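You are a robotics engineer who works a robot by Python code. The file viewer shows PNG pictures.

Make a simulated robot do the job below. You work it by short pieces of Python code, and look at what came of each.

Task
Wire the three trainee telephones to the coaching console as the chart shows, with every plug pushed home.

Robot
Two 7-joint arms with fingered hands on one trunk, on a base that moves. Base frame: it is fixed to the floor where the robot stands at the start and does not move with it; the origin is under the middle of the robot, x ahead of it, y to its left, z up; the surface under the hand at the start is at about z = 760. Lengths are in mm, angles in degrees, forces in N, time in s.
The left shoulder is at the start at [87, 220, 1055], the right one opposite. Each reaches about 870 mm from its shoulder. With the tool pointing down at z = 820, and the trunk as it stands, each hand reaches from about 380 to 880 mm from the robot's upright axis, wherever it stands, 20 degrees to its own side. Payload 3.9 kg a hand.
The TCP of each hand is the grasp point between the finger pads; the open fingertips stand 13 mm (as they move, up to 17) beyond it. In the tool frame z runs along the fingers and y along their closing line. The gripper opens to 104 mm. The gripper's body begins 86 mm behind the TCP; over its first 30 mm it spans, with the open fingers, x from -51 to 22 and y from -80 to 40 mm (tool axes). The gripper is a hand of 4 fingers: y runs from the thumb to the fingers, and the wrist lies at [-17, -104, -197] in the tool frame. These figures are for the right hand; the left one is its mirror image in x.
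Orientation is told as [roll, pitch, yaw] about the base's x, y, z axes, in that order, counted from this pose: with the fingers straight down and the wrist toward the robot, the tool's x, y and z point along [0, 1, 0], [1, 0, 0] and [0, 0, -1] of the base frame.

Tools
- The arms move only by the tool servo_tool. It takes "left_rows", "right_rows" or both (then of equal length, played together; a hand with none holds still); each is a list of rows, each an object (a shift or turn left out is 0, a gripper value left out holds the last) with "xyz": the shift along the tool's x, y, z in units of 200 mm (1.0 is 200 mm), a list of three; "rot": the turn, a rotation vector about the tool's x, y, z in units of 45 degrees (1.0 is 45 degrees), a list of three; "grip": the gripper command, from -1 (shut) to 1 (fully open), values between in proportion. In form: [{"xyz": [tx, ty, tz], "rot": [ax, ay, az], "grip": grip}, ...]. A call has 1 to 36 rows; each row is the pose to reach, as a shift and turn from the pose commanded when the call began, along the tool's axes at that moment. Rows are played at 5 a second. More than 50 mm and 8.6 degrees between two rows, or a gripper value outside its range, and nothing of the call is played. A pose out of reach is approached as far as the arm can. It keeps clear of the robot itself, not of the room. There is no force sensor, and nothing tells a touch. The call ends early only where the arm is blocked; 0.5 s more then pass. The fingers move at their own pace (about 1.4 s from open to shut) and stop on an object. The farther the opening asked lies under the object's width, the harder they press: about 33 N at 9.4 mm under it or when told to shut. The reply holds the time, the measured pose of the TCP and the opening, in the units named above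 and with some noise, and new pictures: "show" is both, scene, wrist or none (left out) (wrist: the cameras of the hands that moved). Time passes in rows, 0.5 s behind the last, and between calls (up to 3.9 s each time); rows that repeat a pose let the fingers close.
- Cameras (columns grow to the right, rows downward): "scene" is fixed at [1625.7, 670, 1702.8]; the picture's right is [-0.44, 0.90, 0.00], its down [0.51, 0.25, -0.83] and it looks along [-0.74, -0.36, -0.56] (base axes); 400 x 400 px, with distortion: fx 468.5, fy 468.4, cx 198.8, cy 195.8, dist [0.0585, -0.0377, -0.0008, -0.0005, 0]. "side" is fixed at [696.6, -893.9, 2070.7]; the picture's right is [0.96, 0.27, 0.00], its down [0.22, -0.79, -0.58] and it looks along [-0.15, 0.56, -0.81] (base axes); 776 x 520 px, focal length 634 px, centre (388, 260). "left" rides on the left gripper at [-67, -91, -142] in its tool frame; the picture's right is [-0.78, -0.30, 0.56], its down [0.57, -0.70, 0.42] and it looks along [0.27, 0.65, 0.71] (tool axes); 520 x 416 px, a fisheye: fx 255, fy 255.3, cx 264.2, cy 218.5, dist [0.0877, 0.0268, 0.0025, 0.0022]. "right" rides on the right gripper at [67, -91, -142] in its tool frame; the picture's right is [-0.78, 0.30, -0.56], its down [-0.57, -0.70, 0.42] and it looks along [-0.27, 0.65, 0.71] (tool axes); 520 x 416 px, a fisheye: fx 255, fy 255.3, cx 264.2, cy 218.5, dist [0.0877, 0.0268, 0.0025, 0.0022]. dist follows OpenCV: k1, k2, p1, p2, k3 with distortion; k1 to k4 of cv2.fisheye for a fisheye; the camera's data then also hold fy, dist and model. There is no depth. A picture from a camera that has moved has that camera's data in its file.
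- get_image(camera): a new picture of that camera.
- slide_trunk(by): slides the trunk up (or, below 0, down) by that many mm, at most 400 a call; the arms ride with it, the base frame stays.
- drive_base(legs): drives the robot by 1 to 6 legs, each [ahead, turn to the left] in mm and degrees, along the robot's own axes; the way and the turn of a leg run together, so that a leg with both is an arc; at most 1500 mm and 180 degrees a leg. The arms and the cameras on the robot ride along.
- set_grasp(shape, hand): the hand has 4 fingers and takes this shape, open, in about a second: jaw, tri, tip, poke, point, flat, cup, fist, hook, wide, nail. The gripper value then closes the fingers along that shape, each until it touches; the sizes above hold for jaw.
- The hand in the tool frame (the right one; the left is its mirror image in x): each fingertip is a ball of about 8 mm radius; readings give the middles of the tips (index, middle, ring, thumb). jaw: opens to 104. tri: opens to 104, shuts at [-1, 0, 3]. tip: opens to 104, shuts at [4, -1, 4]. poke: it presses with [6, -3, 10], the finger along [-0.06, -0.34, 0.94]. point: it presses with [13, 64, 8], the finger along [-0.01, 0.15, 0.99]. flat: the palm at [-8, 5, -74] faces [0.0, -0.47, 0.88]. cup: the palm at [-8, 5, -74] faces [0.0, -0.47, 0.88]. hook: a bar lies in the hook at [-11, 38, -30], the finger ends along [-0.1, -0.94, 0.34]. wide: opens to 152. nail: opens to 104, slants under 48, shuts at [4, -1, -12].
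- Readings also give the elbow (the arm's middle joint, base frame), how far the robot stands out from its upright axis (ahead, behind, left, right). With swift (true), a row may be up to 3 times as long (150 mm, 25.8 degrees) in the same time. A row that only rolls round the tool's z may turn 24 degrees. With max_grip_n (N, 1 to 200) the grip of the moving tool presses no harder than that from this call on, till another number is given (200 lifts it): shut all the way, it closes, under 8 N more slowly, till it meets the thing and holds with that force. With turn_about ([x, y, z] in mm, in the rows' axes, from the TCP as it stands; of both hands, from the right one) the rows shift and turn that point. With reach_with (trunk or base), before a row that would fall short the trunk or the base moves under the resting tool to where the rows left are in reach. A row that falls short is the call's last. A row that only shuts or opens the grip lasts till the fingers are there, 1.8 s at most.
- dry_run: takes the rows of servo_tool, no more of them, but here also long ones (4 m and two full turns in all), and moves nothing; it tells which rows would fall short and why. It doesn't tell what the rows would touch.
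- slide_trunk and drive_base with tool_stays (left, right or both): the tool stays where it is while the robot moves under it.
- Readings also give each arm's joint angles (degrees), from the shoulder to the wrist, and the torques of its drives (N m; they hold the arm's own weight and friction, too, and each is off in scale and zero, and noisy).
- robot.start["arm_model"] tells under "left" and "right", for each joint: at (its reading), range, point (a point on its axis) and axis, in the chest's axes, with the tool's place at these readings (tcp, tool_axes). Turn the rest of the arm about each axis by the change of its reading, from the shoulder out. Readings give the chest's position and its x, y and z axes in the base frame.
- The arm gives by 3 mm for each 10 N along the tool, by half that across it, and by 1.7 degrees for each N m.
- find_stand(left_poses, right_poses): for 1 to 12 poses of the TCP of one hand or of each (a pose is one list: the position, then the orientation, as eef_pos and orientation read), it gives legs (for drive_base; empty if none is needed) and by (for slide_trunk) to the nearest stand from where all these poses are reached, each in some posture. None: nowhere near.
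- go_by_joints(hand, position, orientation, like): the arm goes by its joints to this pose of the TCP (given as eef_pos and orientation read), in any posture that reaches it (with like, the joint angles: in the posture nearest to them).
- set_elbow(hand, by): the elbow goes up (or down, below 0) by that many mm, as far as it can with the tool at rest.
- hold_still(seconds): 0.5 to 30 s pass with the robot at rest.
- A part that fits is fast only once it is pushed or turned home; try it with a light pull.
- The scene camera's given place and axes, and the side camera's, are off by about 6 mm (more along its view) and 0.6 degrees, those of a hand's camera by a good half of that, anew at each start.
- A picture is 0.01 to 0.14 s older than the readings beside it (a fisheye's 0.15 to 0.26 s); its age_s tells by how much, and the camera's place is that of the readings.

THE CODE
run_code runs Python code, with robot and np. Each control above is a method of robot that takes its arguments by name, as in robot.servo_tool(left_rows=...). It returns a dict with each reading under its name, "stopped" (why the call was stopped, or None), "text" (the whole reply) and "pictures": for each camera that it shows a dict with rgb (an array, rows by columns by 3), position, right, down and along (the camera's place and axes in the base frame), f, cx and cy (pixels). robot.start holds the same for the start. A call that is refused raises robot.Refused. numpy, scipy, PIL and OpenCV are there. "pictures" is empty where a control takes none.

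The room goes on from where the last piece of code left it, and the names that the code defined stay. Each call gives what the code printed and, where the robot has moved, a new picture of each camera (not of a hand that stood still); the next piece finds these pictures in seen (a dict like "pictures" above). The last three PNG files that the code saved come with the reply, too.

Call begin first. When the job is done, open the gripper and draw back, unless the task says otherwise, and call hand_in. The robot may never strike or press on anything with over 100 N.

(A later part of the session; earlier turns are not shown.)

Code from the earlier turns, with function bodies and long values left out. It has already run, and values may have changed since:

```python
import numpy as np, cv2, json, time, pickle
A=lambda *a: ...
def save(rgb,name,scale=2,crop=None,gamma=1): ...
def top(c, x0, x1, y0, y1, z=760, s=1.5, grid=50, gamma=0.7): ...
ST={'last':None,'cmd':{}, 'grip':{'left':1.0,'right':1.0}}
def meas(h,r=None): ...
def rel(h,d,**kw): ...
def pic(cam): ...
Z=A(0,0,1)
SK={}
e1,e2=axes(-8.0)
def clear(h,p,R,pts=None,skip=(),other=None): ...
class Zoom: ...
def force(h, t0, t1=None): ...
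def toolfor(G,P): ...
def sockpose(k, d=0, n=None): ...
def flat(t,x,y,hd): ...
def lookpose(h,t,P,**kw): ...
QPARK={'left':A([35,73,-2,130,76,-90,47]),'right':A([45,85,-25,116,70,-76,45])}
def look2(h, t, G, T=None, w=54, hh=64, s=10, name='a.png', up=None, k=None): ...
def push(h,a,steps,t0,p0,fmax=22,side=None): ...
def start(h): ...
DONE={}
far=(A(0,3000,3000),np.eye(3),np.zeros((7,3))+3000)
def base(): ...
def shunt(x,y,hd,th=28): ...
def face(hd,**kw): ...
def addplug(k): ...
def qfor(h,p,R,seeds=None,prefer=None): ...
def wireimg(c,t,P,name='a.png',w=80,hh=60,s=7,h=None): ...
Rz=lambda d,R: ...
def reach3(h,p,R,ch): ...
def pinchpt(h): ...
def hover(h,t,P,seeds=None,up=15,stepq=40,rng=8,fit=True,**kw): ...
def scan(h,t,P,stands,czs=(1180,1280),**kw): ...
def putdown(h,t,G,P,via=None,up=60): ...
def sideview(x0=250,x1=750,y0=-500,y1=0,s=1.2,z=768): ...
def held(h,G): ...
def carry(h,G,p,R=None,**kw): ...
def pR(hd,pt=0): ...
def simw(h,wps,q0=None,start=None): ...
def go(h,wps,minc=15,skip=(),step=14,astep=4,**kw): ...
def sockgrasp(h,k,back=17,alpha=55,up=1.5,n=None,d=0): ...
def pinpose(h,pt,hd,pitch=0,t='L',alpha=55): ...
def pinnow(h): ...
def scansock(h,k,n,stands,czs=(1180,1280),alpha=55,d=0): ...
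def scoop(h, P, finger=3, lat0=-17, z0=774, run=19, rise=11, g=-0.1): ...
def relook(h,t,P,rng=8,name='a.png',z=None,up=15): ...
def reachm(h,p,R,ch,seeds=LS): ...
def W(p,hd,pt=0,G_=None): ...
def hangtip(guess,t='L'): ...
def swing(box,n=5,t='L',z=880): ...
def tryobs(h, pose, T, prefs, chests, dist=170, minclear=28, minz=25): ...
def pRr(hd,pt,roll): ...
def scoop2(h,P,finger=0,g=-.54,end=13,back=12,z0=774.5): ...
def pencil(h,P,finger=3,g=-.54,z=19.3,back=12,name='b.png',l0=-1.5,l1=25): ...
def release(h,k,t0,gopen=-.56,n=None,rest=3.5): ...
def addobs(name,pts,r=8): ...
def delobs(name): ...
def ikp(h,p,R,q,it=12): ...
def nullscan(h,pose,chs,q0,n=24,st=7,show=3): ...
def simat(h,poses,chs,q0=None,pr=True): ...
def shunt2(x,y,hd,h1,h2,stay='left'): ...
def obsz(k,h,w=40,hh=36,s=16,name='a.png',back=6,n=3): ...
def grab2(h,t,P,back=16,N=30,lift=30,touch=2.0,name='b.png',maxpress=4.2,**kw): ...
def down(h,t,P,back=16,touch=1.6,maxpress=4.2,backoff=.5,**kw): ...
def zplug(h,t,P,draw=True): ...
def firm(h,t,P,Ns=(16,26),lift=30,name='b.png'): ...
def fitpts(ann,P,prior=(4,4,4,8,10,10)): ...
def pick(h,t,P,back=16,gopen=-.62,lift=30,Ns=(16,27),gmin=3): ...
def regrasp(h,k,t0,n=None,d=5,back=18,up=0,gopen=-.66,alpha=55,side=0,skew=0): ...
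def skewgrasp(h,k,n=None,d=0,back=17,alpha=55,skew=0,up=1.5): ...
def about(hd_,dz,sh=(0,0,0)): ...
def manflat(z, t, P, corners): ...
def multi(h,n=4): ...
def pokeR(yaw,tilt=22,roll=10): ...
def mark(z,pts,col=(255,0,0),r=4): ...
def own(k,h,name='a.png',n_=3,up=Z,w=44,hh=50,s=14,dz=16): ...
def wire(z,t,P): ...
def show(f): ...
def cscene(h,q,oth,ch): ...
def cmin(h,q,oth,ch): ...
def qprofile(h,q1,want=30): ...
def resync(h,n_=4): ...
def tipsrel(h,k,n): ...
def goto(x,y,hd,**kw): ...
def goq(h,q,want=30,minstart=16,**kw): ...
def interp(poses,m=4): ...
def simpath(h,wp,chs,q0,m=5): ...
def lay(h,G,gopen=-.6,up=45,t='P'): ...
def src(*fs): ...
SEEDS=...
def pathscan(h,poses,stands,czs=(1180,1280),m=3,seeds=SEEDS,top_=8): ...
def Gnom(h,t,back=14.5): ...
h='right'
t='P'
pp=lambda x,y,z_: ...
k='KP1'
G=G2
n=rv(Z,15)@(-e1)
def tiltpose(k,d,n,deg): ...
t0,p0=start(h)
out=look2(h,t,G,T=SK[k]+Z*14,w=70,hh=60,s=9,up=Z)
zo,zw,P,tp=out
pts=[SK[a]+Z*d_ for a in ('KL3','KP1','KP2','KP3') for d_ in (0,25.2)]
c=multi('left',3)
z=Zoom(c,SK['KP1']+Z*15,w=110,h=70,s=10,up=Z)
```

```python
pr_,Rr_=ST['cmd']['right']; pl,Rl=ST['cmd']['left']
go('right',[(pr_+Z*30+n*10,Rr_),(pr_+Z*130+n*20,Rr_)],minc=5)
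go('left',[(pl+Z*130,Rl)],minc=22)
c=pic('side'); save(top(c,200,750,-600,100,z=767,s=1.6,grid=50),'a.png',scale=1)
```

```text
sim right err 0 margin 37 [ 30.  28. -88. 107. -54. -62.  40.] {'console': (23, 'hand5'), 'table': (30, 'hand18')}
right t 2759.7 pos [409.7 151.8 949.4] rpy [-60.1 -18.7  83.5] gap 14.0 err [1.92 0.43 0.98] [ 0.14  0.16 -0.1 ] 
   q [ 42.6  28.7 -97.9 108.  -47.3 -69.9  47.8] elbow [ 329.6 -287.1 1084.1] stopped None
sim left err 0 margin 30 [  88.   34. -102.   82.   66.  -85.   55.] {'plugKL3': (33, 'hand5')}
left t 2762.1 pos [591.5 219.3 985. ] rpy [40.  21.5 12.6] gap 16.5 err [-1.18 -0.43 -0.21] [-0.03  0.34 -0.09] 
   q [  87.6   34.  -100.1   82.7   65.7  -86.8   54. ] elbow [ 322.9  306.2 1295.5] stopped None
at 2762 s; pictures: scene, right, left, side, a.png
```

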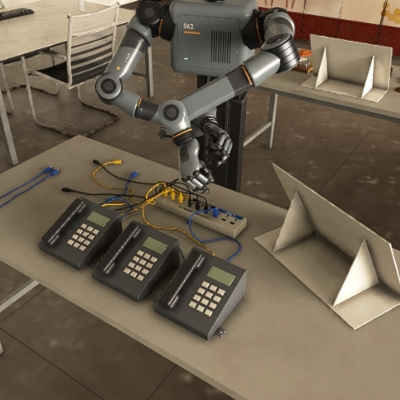

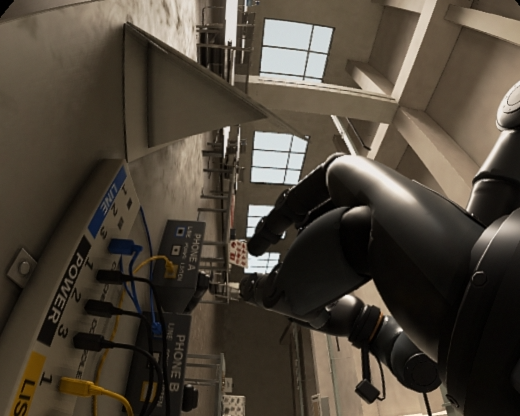

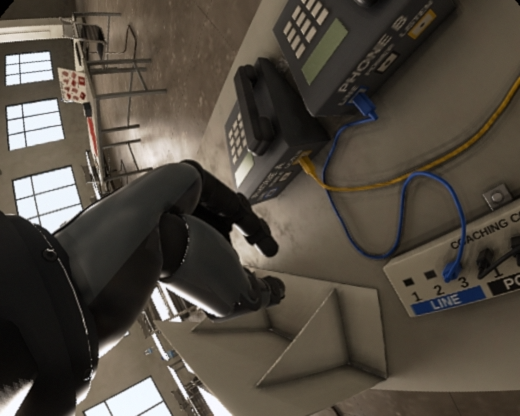

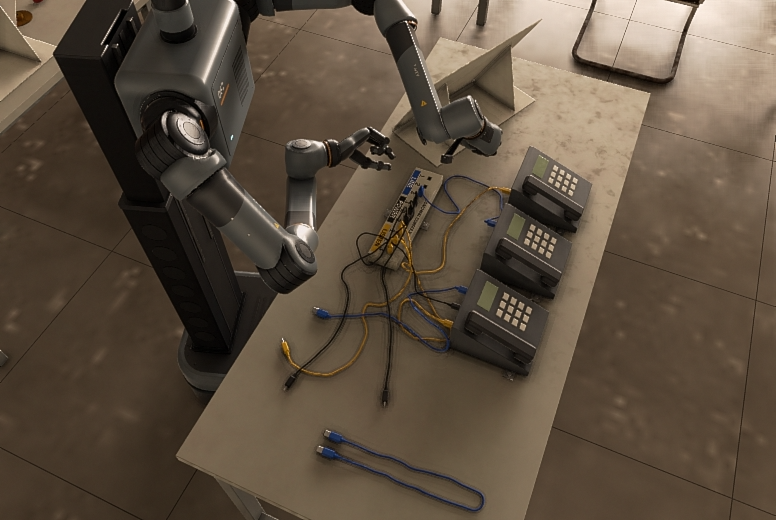

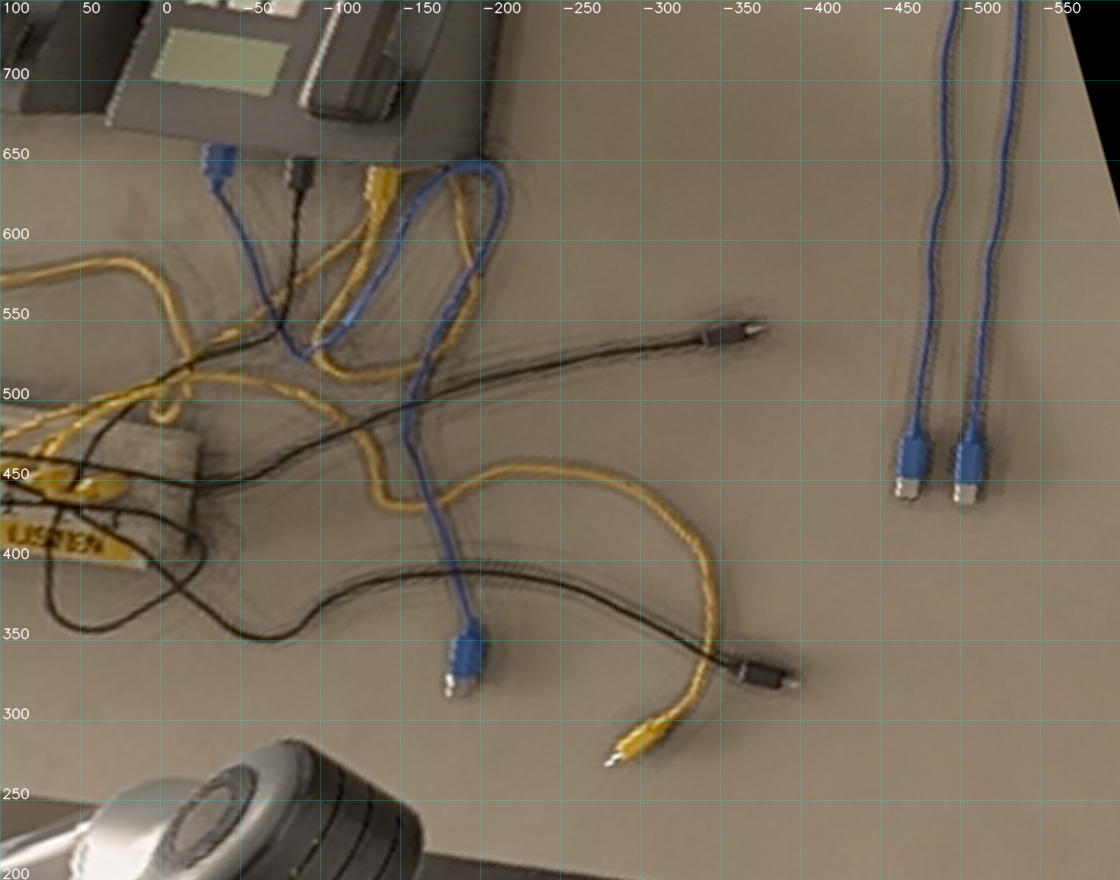

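```python
goq('left',QPARK['left']); goq('right',QPARK['right'])
h='left'; t='P'; k='AP'; n=None
Gn=Gnom(h,t); P=flat(t,544,-380,-78)
print({a:v for a,v in clear(h,*toolfor(Gn,sockpose(k,0)),other=far).items() if v[0]<45})
r1=pathscan(h,[lookpose(h,t,P),toolfor(Gn,P),W((544,-380,950),-78,0,Gn)],[(x,y,hd) for x in (-20,30) for y in (-400,-300,-200) for hd in (-60,-40,-20)],czs=(1180,1280),m=1,top_=10)
print()
r2=pathscan(h,[toolfor(Gn,(SK[k]-e1*80+Z*120,sockpose(k)[1])),toolfor(Gn,sockpose(k,40)),toolfor(Gn,sockpose(k,0))],[(x,y,hd) for x in (10,50) for y in (-100,-30,40) for hd in (-35,-20,-5)],czs=(1180,1280),m=1,top_=14)
```

```text
goq guard start 74 goal 60 worst 31 z 983/1256 min 981
goq vias 0 clear 30
left t 2767.6 pos [ 470.6  296.  1261.1] rpy [-7.1 -2.7  3.2] gap 16.5 err [ 0.37 -0.06 -0.65] [-0.    0.02  0.14] 
   q [ 36.6  83.4  -6.2 130.   82.1 -81.5  48.8] elbow [  86.5  492.8 1281.2] stopped None
left clear {}
goq guard start 77 goal 321 worst 33 z 950/1231 min 948
goq vias 1 clear 30
right t 2774.2 pos [ 647.1 -242.8 1233.5] rpy [-0.4 -3.7  7.6] gap 14.0 err [-0.49 -0.66  0.28] [-0.11  0.1   0.  ] 
   q [ 45.7  84.3 -24.6 115.7  70.1 -77.4  44.7] elbow [ 278.3 -476.1 1291.6] stopped None
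right clear {}
{'phoneA': (4, 'hand5'), 'hsA': (25, 'hand6'), 'plugKL3': (33, 'hand16'), 'plugAY': (4, 'hand6')}
(32, (-20, -200, -20), 1280, [9, 22, -48, 92, -17, -60, 123], [18, 17, -43, 106, -10, -82, 112])
(29, (30, -200, -20), 1280, [2, 21, -50, 98, -24, -63, 124], [12, 15, -46, 112, -17, -86, 112])
(24, (-20, -300, -20), 1280, [-4, 30, -38, 102, -15, -54, 115], [5, 27, -34, 120, -6, -78, 105])
(22, (-20, -300, -20), 1280, [0, 36, -43, 103, -13, -54, 122], [14, 44, -45, 122, 2, -77, 123])
(22, (-20, -200, -40), 1280, [-13, 25, -27, 105, -23, -59, 123], [-3, 24, -24, 122, -14, -84, 111])
(20, (-20, -200, -20), 1180, [18, 33, -52, 110, -5, -75, 125], [37, 34, -50, 119, 12, -95, 126])
(20, (-20, -200, -20), 1180, [89, 46, -112, 105, -144, 58, -12], [102, 53, -102, 108, -123, 63, -28])
(19, (-20, -200, -40), 1280, [-12, 30, -30, 105, -21, -60, 127], [3, 44, -34, 124, -3, -85, 129])
(19, (30, -200, -20), 1180, [93, 42, -115, 112, -145, 64, -2], [105, 52, -103, 115, -124, 67, -20])
(18, (30, -300, -20), 1280, [-11, 29, -39, 108, -22, -55, 117], [-2, 24, -37, 126, -14, -81, 105])

(25, (10, -100, -35), 1280, [-22, 18, 36, 108, -9, -77, 115], [-13, 30, 20, 75, -10, -61, 134])
(25, (10, -100, -35), 1280, [34, 118, -91, 103, -131, 43, 1], [43, 88, -105, 69, -126, 37, 1])
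(25, (10, -100, -20), 1280, [-9, 23, 18, 103, -13, -81, 118], [4, 29, 4, 68, -13, -63, 135])
(25, (10, -100, -20), 1280, [-1, 10, 28, 102, -23, -77, 105], [18, 6, 40, 64, -40, -53, 112])
(25, (10, -100, -5), 1280, [6, 23, 0, 95, -15, -82, 120], [23, 23, -13, 54, -15, -61, 137])
(25, (10, -100, -5), 1280, [9, 12, 9, 93, -24, -79, 111], [27, 6, 21, 50, -42, -53, 122])
(25, (10, -30, -35), 1280, [-19, 13, 29, 113, -17, -83, 119], [-10, 24, 17, 80, -16, -67, 137])
(25, (10, -30, -20), 1280, [-6, 16, 12, 106, -21, -85, 121], [6, 23, 1, 71, -20, -69, 138])
(25, (10, -30, -20), 1280, [-4, 9, 17, 106, -26, -83, 115], [15, 2, 31, 68, -43, -58, 120])
(25, (10, -30, -5), 1280, [8, 16, -5, 96, -23, -86, 123], [23, 18, -15, 57, -20, -67, 140])
(25, (50, -100, -35), 1280, [-28, 13, 36, 115, -9, -76, 115], [-19, 25, 22, 84, -12, -62, 134])
(25, (50, -100, -20), 1280, [-16, 20, 18, 111, -13, -81, 118], [-3, 27, 6, 78, -15, -65, 135])
(25, (50, -100, -20), 1280, [-11, 12, 24, 110, -19, -79, 110], [9, 3, 36, 75, -36, -56, 111])
(25, (50, -100, -5), 1280, [-1, 22, 1, 103, -16, -83, 120], [14, 23, -11, 67, -17, -64, 136])
at 2774 s; pictures: scene, right, left, side
```

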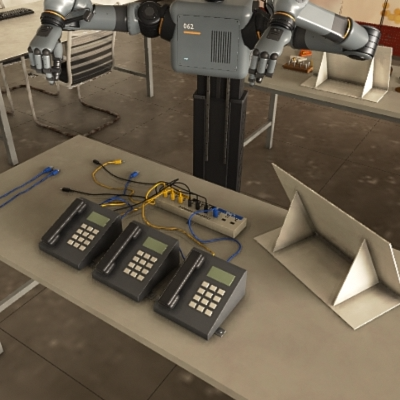

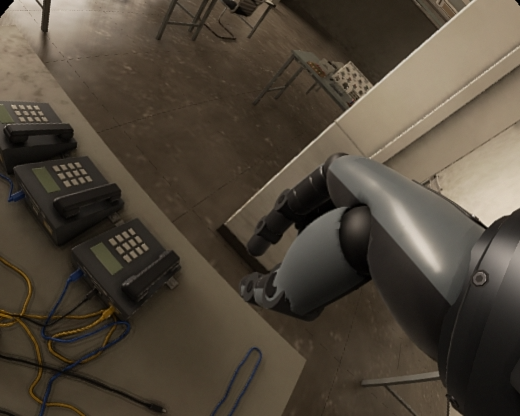

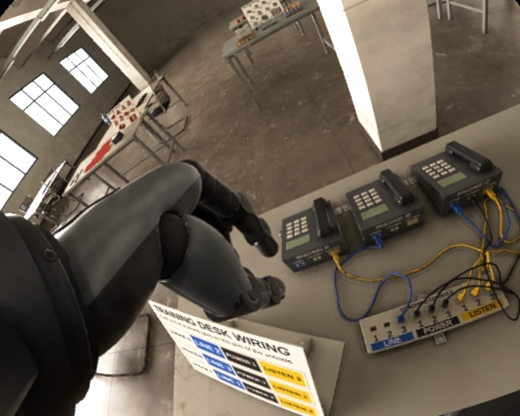

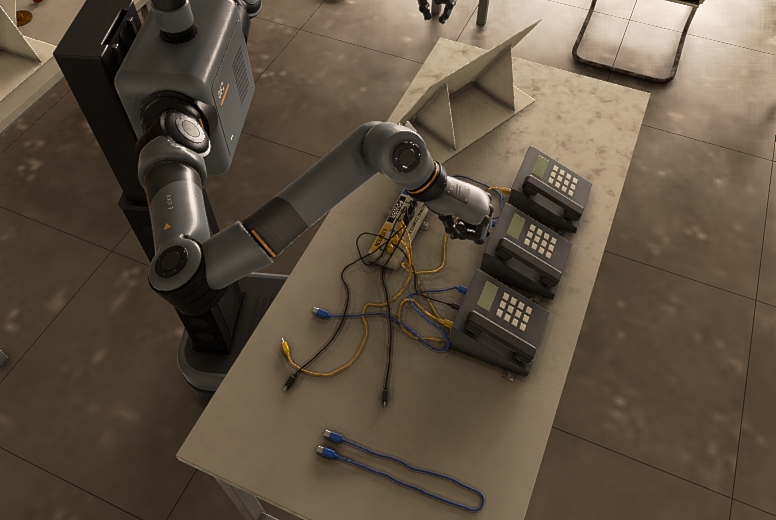

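```python
Rs=sockpose(k)[1]
poses=[lookpose(h,t,P),toolfor(Gn,P),W((544,-380,950),-78,0,Gn),W((600,-150,1020),-45,0,Gn),W((620,100,1020),-20,0,Gn),toolfor(Gn,(SK[k]-e1*80+Z*150,Rs)),toolfor(Gn,sockpose(k,40)),toolfor(Gn,sockpose(k,0))]
r1=pathscan(h,poses,[(x,y,hd) for x in (10,40) for y in (-150,-100,-50) for hd in (-30,-20,-10)],czs=(1200,1280),m=2,seeds=SEEDS[:2],top_=8)
keep=ST['last']; r=dict(keep); r['left_joint angles']=[4,29,4,68,-13,-63,135]; ST['last']=r
try:
    o=tryobs('left',toolfor(Gn,sockpose(k,15)),SK[k]-e1*15,[(-.3,-.75,.55),(-.1,-.5,.85)],[(20,-100,-20,1280),(20,-100,-5,1280),(20,-100,10,1280)])
finally: ST['last']=keep
```

```text
(15, (10, -150, -20), 1280, [12, 17, -53, 89, -21, -64, 128], [4, 34, 5, 64, -9, -58, 133])
(15, (10, -150, -10), 1280, [23, 12, -64, 81, -16, -63, 130], [17, 30, -6, 56, -11, -57, 133])
(14, (10, -100, -30), 1280, [9, 15, -47, 88, -24, -67, 130], [-7, 30, 15, 73, -11, -62, 134])
(14, (10, -100, -20), 1280, [20, 12, -58, 80, -19, -66, 132], [4, 29, 4, 68, -13, -63, 135])
(14, (10, -100, -10), 1280, [30, 6, -69, 72, -13, -64, 136], [16, 26, -7, 60, -15, -62, 136])
(14, (40, -150, -20), 1280, [8, 16, -54, 92, -25, -66, 128], [-2, 32, 7, 72, -10, -60, 133])
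(14, (40, -150, -10), 1280, [18, 12, -64, 85, -20, -65, 130], [10, 30, -4, 65, -12, -60, 133])
(13, (40, -100, -20), 1280, [16, 11, -59, 84, -23, -68, 133], [-2, 28, 5, 76, -14, -64, 135])
chest (20, -100, -20, 1280) worker err 0 margin 43 [  1.  22.  12.  73. -20. -62. 129.]
obs right cost 9.4 q [ 67.  -8. -80.  60.  66. -58.  99.] cam [ 559.   34. 1067.] d 416 dir [-0.36 -0.68  0.64] pix [ 72. 129.] {'plugKY2': (33, 'hand5'), 'plugKY1': (33, 'hand5'), 'plugKY3': (41, 'hand12'), 'arch': (44, 'hand5'), 'plugKP3': (33, 'hand5'), 'plugKP2': (44, 'hand0')}
obs right cost 10.5 q [ 77.  -9. -90.  61.  76. -49. 118.] cam [ 565.   44. 1070.] d 408 dir [-0.35 -0.67  0.66] pix [ 73. 166.] {'plugKY2': (33, 'hand11'), 'plugKY1': (33, 'hand11'), 'plugKY3': (33, 'hand11'), 'arch': (44, 'hand11'), 'plugKP3': (34, 'hand0'), 'plugKP2': (34, 'hand0')}
chest (20, -100, -5, 1280) worker err 0 margin 40 [ 17.  19.  -5.  61. -21. -62. 132.]
obs right cost 5.8 q [ 64.  -6. -75.  44.  72. -45.  61.] cam [ 570.   81. 1031.] d 357 dir [-0.38 -0.66  0.65] pix [167. 104.] {'phoneB': (31, 'hand13'), 'hsB': (37, 'hand14'), 'phoneC': (38, 'hand14'), 'plugKY2': (45, 'hand7'), 'plugKY1': (36, 'hand6'), 'plugBL': (34, 'hand1'), 'archB': (32, 'hand0'), 'plugKP3': (36, 'hand5'), 'plugKP2': (36, 'hand5'), 'plugKP1': (36, 'hand5')}
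obs right cost 5.7 q [ 69.  -7. -73.  49.  74. -66. 105.] cam [ 605.  107. 1056.] d 347 dir [-0.29 -0.61  0.74] pix [ 73. 122.] {'plugKY2': (40, 'hand11'), 'plugKY1': (40, 'hand10'), 'plugKL3': (44, 'hand5'), 'archB': (34, 'hand0'), 'plugKP3': (33, 'hand5'), 'plugKP2': (33, 'hand5'), 'plugKP1': (33, 'hand5')}
chest (20, -100, 10, 1280) worker err 0 margin 33 [ 36.  13. -26.  41. -16. -57. 139.]
obs right cost 4.0 q [ 53.   3. -52.  45.  21. -17.  -3.] cam [587.  68. 976.] d 327 dir [-0.37 -0.76  0.54] pix [140. 148.] {'phoneB': (40, 'hand5'), 'hsB': (33, 'hand7'), 'other': (43, 'hand4/hand19')}
obs right cost 3.2 q [ 64.   1. -61.  45.  65. -75.  94.] cam [ 640.  147. 1045.] d 305 dir [-0.22 -0.55  0.8 ] pix [ 75. 114.] {'phoneB': (38, 'hand3'), 'hsB': (33, 'hand14'), 'plugBL': (44, 'hand0'), 'plugKL3': (42, 'hand5'), 'archB': (33, 'hand5'), 'plugKP3': (42, 'hand5'), 'plugKP2': (42, 'hand5'), 'plugKP1': (42, 'hand5'), 'other': (40, 'hand7/hand17')}
at 2774 s; pictures: none, as the robot has not moved
```

```python
goto(12,-140,-20)
pk,Rk=lookpose(h,t,P)
q=qfor(h,pk+Z*60,Rk,seeds=[[12,17,-53,89,-21,-64,128]])
goq(h,q)
go(h,[(pk+Z*12,Rk)],grip=-.62)
c=multi(h,3); z=Zoom(c,P[0]-P[1][:,0]*12,w=100,h=80,s=9.5)
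save(np.hstack([z.im,wire(z,t,P)]),'a.png',scale=1,gamma=.75)
```

```text
base [3.5, -31.1, -86.8] None
base [6.9, -137.6, -86.9] None
base [5.6, -137.7, -21.1] None
[   5.6 -137.7  -21.1]
qfor [ 13.  17. -51.  99. -17. -74. 123.] margin 40
goq guard start 83 goal 76 worst 33 z 1261/867 min 867
goq vias 1 clear 30
left t 2790.0 pos [ 528.3 -318.8  867.6] rpy [-34.1   8.   28.1] gap 16.5 err [-0.73 -0.73  0.23] [ 0.19  0.06 -0.05] 
   q [ 12.1  15.8 -49.2  98.8 -18.5 -74.  120.6] elbow [ 254.8   65.3 1002.8] stopped None
left clear {}
sim left err 0 margin 39 [ 12.  16. -51.  90. -21. -67. 126.] {}
left t 2791.3 pos [ 529.  -318.   819.6] rpy [-34.1   7.9  28. ] gap 19.5 err [-1.45  1.23  0.46] [ 0.2  -0.01 -0.2 ] 
   q [ 11.1  14.8 -50.3  90.7 -21.2 -66.9 124.3] elbow [ 243.8   63.  1001.1] stopped None
at 2792 s; pictures: scene, right, left, side, a.png
```

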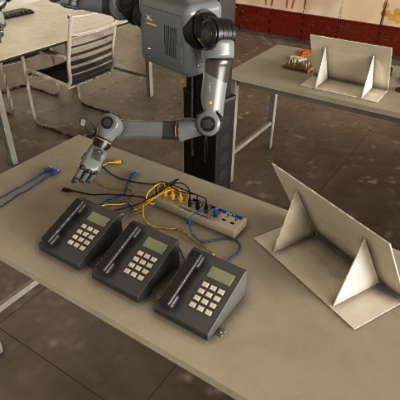

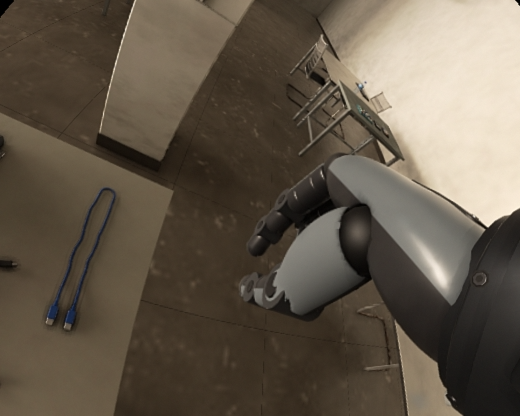

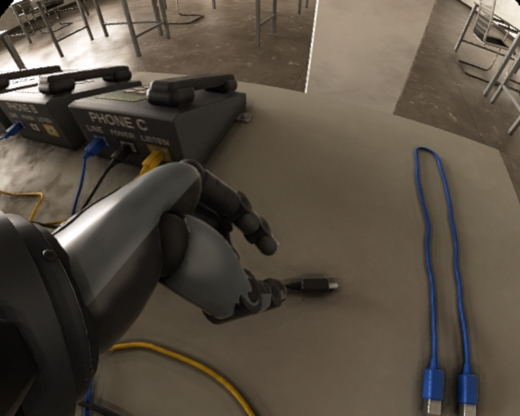

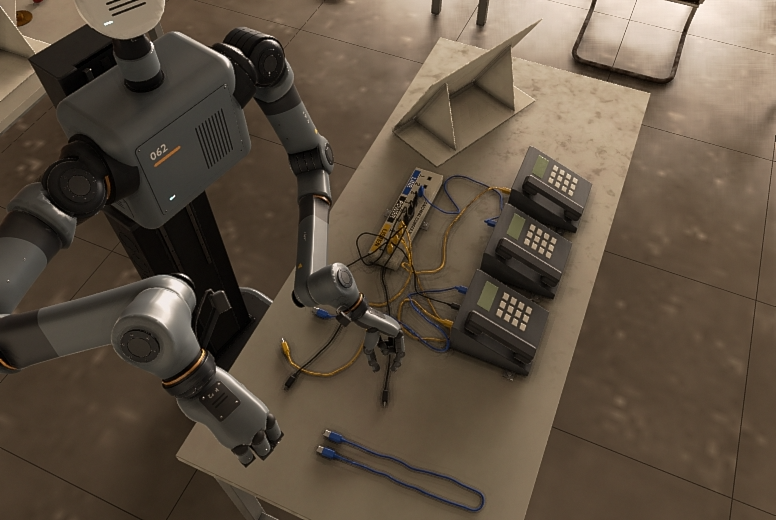

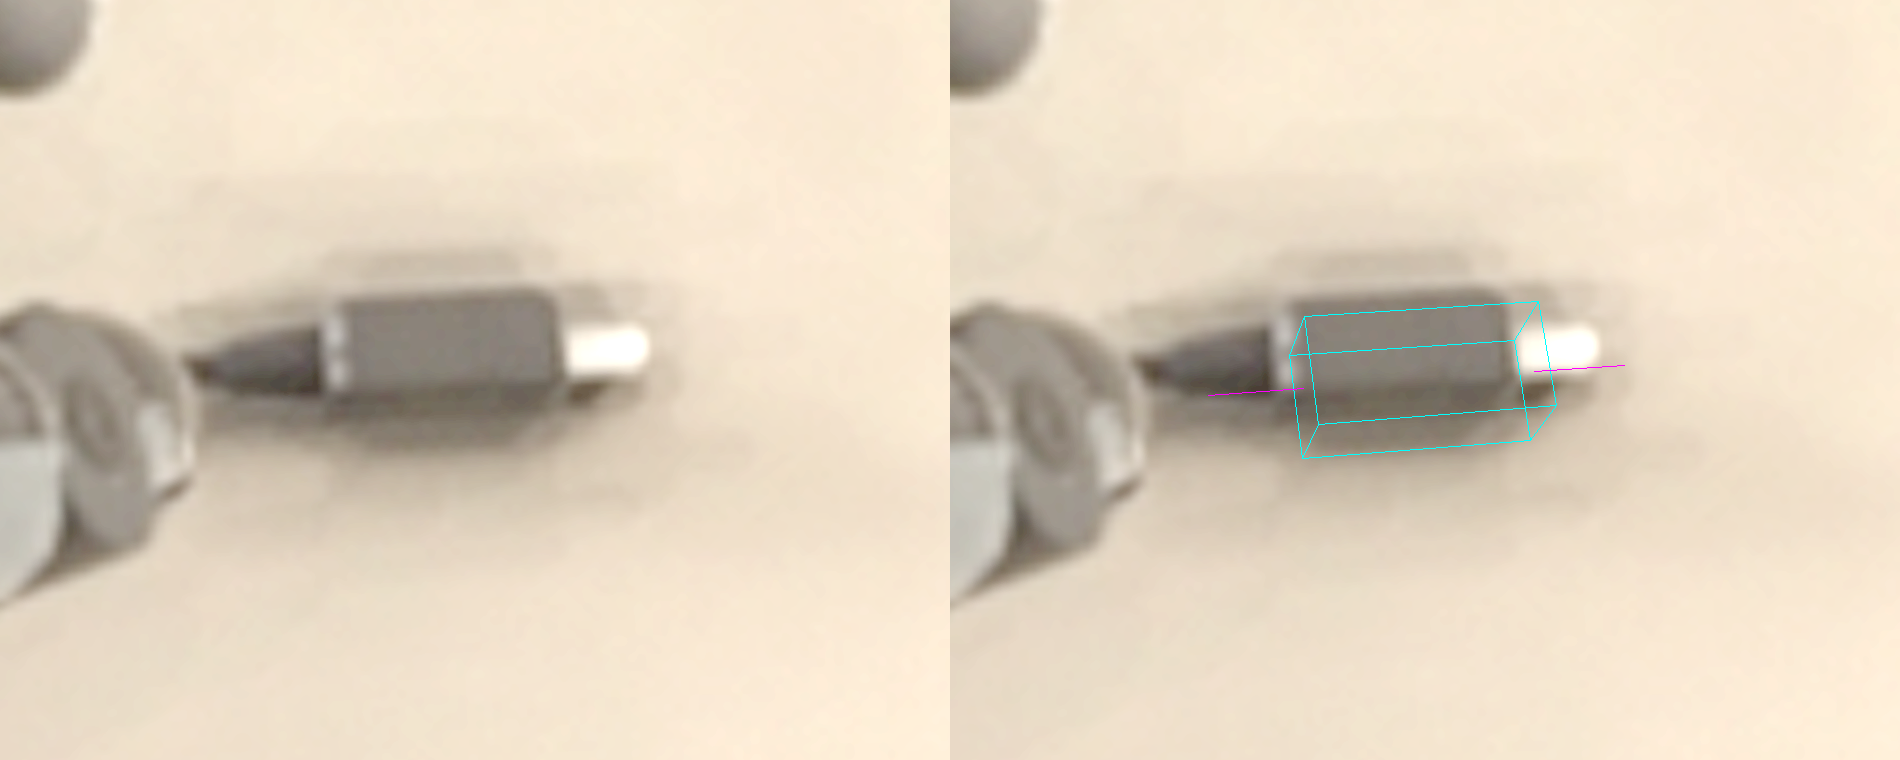

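```python
P=manflat(z,t,P,[(553,288),(325,303),(335,398),(566,383)])
G=pick(h,t,P,back=14.5,gopen=-.62,Ns=(16,23))
```

```text
manflat [ 545.48 -376.32  -78.33] [ 0.3 -0.1 -0.5 -0.2 -0.3  0.2  0.5  0.1]
vfix d [ 11.99 -37.3  -26.47] [-0.25 -0.04 -0.14]
vfix d [ -3.36   0.51 -15.7 ] [ 0.26  0.13 -0.07]
mean corr [ 1.33 -0.13  0.21]
pressed 1.1 F [-0.73  1.03  3.62]
soft gap 7.4 [-1.23 -0.05  3.95]
gaps [6.9, 6.1, 7.2, 6.8] [[-8.0, 9.0, 4.5], [-1.1, -12.7, 2.7]]
at 2813 s; pictures: scene, left, side, a.png, b.png
```

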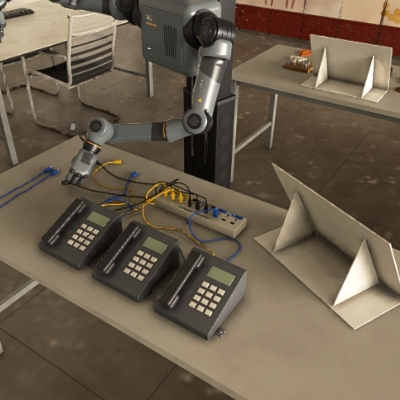

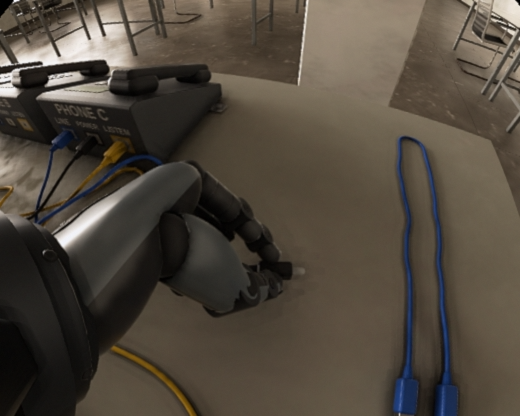

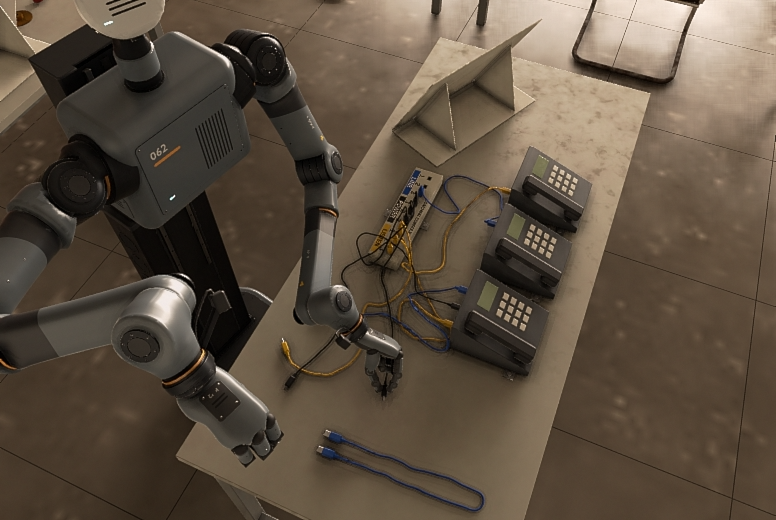

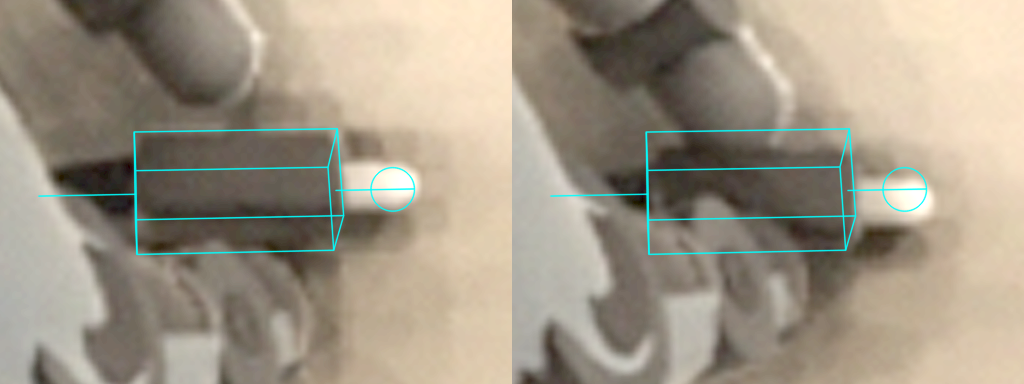

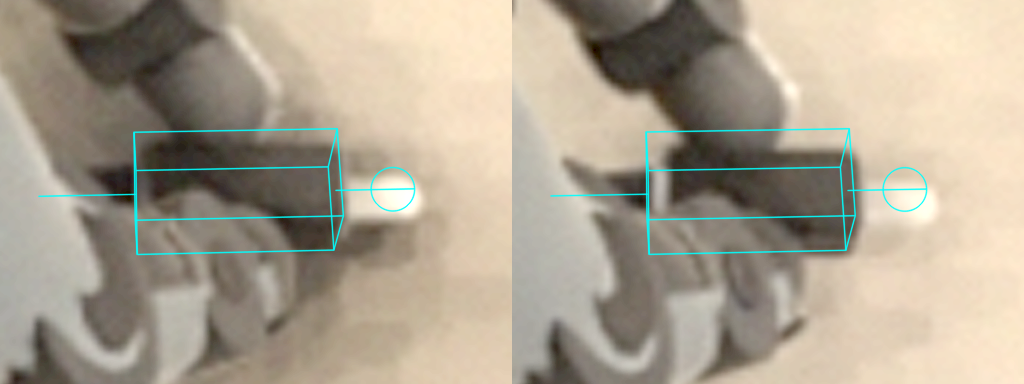

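```python
wps=[W((555,-335,900),-75,10),W((560,-220,1060),-58,30),W((575,-50,1170),-38,40),W((600,130,1190),-20,40),W((625,270,1120),-10,30),W((635,315,980),-8,12)]
for chs in [(6,-138,-21,1280),(6,-138,-5,1280),(6,-138,8,1280)]: simat(h,wps+[toolfor(G,sockpose(k,60)),toolfor(G,sockpose(k,0))],chs)
print(simw(h,wps)[1:])
```

```text
(6, -138, -21, 1280) [(0, 40, 295), (0, 14, 324), (49, 2, 246), (43, 2, 125), (0, 13, 71), (0, 32, 50), (0, 43, 49), (0, 46, 73)] [  8.  24.  19.  63. -19. -57. 124.]
(6, -138, -5, 1280) [(0, 33, 297), (0, 25, 314), (0, 8, 246), (0, 8, 125), (0, 22, 71), (0, 40, 50), (0, 44, 49), (0, 41, 68)] [ 25.  22.  -3.  48. -19. -56. 131.]
(6, -138, 8, 1280) [(0, 24, 303), (0, 31, 306), (0, 17, 246), (0, 18, 125), (0, 31, 71), (0, 40, 50), (0, 39, 49), (0, 22, 74)] [ 46.  18. -42.  25.   1. -49. 143.]
(np.float64(75.03504048182211), 2.0, {'chart': (50, 'hand14'), 'console': (143, 'fore'), 'phoneA': (112, 'hand0'), 'hsA': (104, 'hand5'), 'phoneB': (114, 'hand5'), 'hsB': (149, 'hand14'), 'phoneC': (66, 'hand4'), 'hsC': (68, 'hand2'), 'plugKY2': (95, 'fore'), 'plugCY': (73, 'hand13'), 'plugKY1': (98, 'fore'), 'plugBL': (161, 'hand11'), 'plugKL3': (116, 'hand5'), 'plugAY': (161, 'hand11'), 'plugCL': (136, 'hand13'), 'plugKY3': (92, 'fore'), 'arch': (127, 'fore'), 'plugCP': (105, 'hand14'), 'archB': (129, 'hand17'), 'plugKP3': (101, 'fore'), 'cordK': (113, 'fore'), 'plugKP2': (101, 'fore'), 'cordK3': (144, 'fore'), 'plugKP1': (107, 'fore'), 'table': (64, 'hand11'), 'other': (328, 'upper/upper')})
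at 2813 s; pictures: none, as the robot has not moved
```

```python
go(h,wps[:2],step=18)
face(-2,tool_stays='left')
print(ST['last']['trunk travel left (down, up)'])
wps=[W((575,-50,1150),-38,42),W((600,130,1170),-20,42)]
go(h,wps,step=18)
```

```text
sim left err 0 margin 13 [ -7.  16. -33. 131. -30. -71. 130.] {}
left t 2816.8 pos [ 546.9 -203.9 1053.7] rpy [-63.5  15.1  42.2] gap 6.8 err [-1.78  1.26  0.18] [ 0.23  0.18 -0.07] 
   q [ -2.4  27.  -36.7 131.9 -26.7 -74.5 139.7] elbow [ 207.6  150.1 1006.6] stopped None
base [5.8, -141.5, -2.3] None
[-728.0, 212.0]
sim left err 0 margin 10 [  0.  13. -10. 133. -26. -73. 130.] {}
left t 2825.4 pos [ 583.2  135.6 1158.8] rpy [-76.4  17.1  76.4] gap 6.7 err [-0.4   1.48 -1.  ] [-0.25 -0.18 -0.3 ] 
   q [ -0.4  26.3 -12.9 133.9 -21.4 -75.2 141.3] elbow [ 118.9  201.3 1013.2] stopped None
at 2825 s; pictures: scene, right, left, side
```

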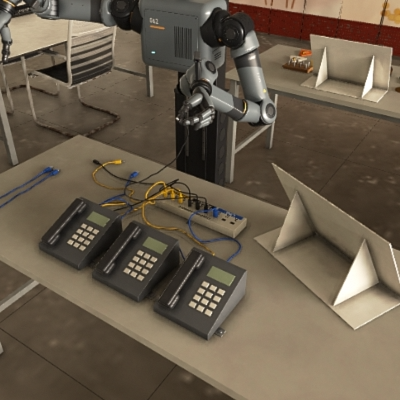

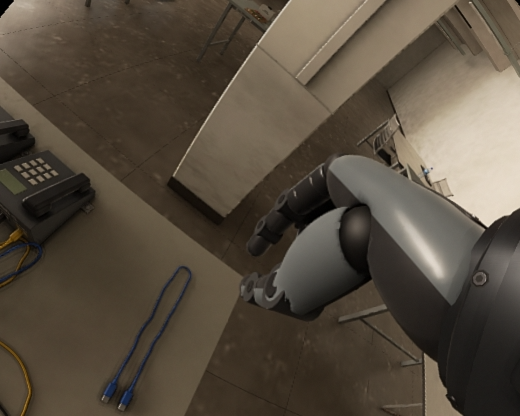

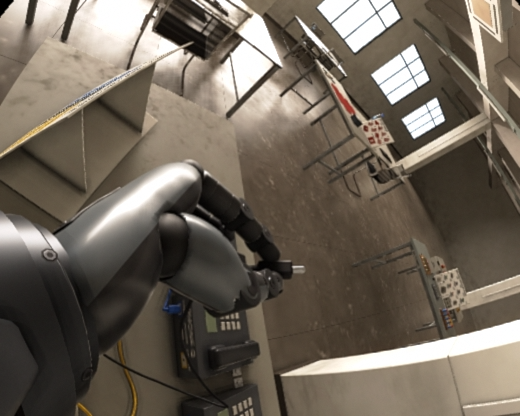

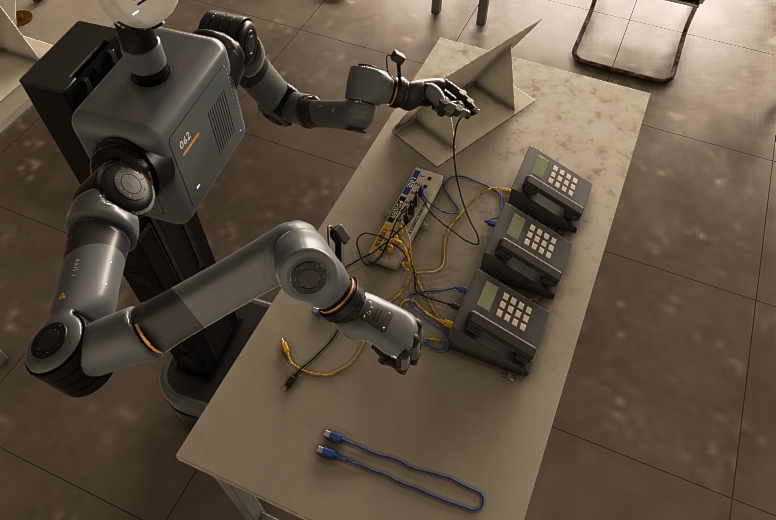

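```python
wps=[W((640,290,1150),-10,35),W((650,330,1050),-8,20)]
go(h,wps,step=14,minc=30)
c=pic('side'); save(c['rgb'],'a.png',scale=4,crop=(340,90,600,320),gamma=.7)
```

```text
sim left err 0 margin 12 [  8.  24.   7. 106. -11. -75. 120.] {}
left t 2830.1 pos [ 631.3  329.7 1044.4] rpy [-54.   13.1  94.5] gap 6.8 err [ 0.78 -1.28 -2.44] [ 0.06 -0.29 -0.1 ] 
   q [  4.5  35.7   0.8 106.8  -4.8 -74.8 131.1] elbow [ 143.6  251.6 1041.9] stopped None
at 2830 s; pictures: scene, left, side, a.png
```

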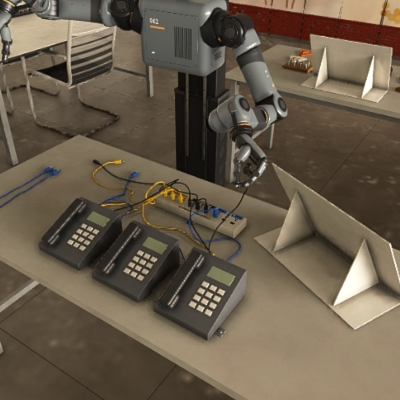

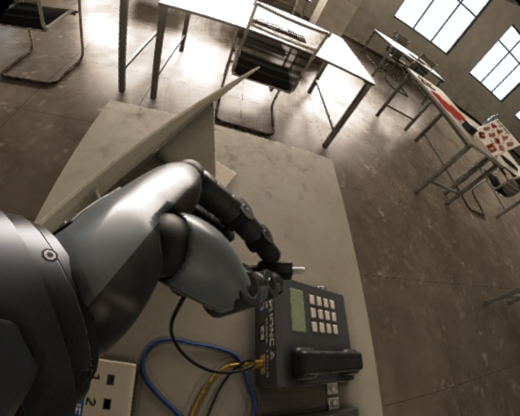

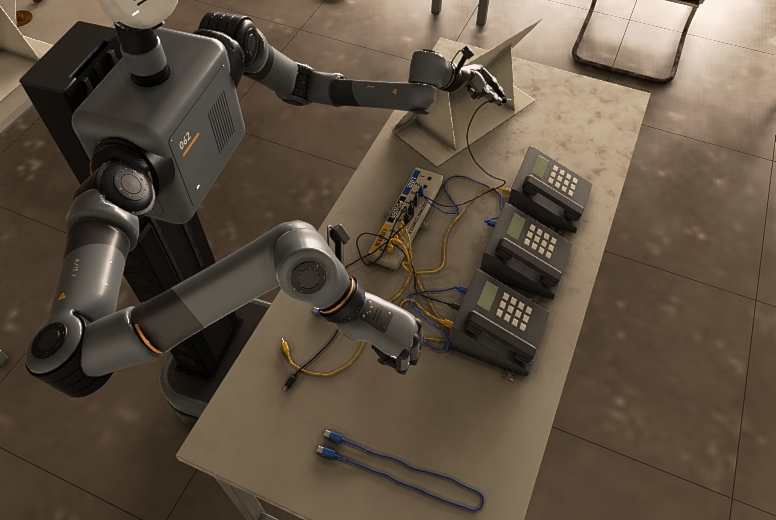

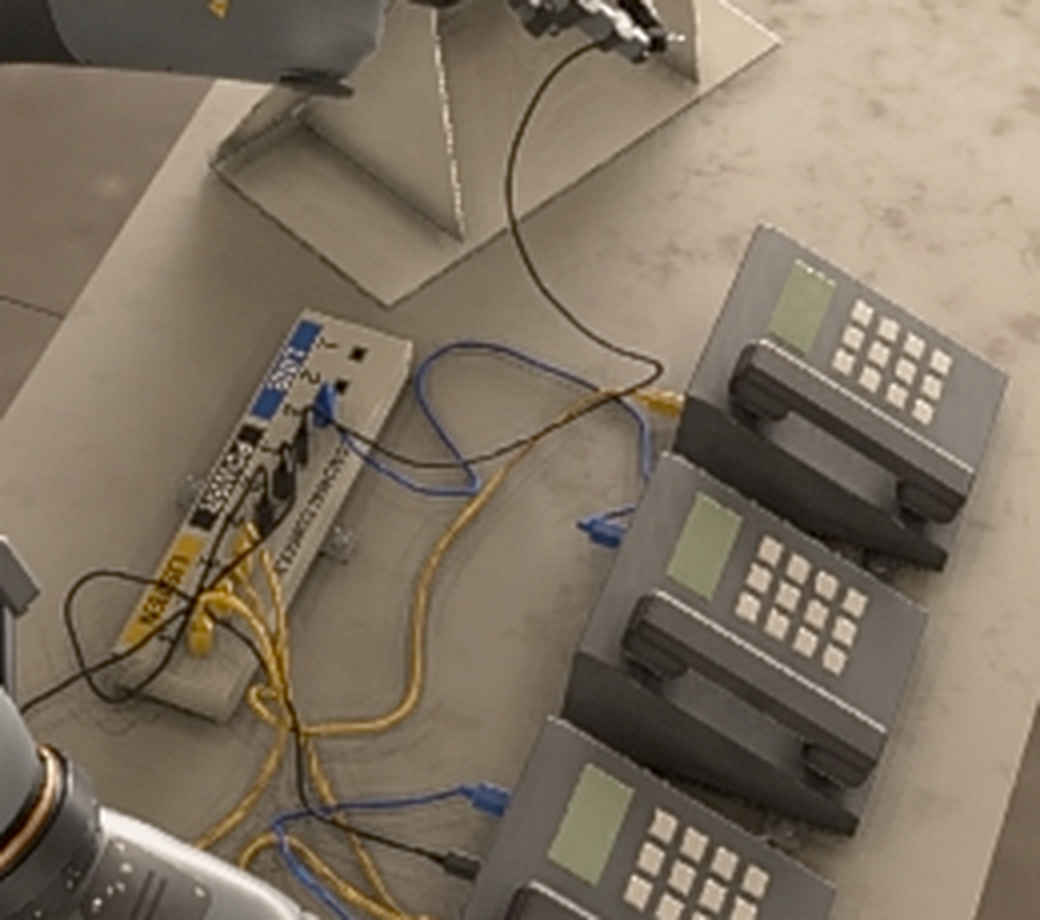

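```python
wps=[W((620,315,985),-8,12),W((625,318,900),-8,4)]
go(h,wps,step=12,minc=25)
c=pic('side'); save(c['rgb'],'a.png',scale=4,crop=(340,90,600,320),gamma=.7)
c=pic('scene'); save(c['rgb'],'b.png',scale=6,crop=(150,150,300,300),gamma=.7)
```

```text
sim left err 0 margin 37 [  4.  27.  -3.  94. -12. -74. 125.] {}
left t 2833.1 pos [604.5 317.2 901.1] rpy [-37.9   9.2  97.7] gap 6.8 err [-0.91 -1.8  -1.22] [-0.01 -0.01 -0.04] 
   q [  3.1  32.7  -8.1  94.7  -7.8 -74.9 130.6] elbow [ 135.3  233.  1032.8] stopped None
at 2833 s; pictures: scene, left, side, a.png, b.png
```

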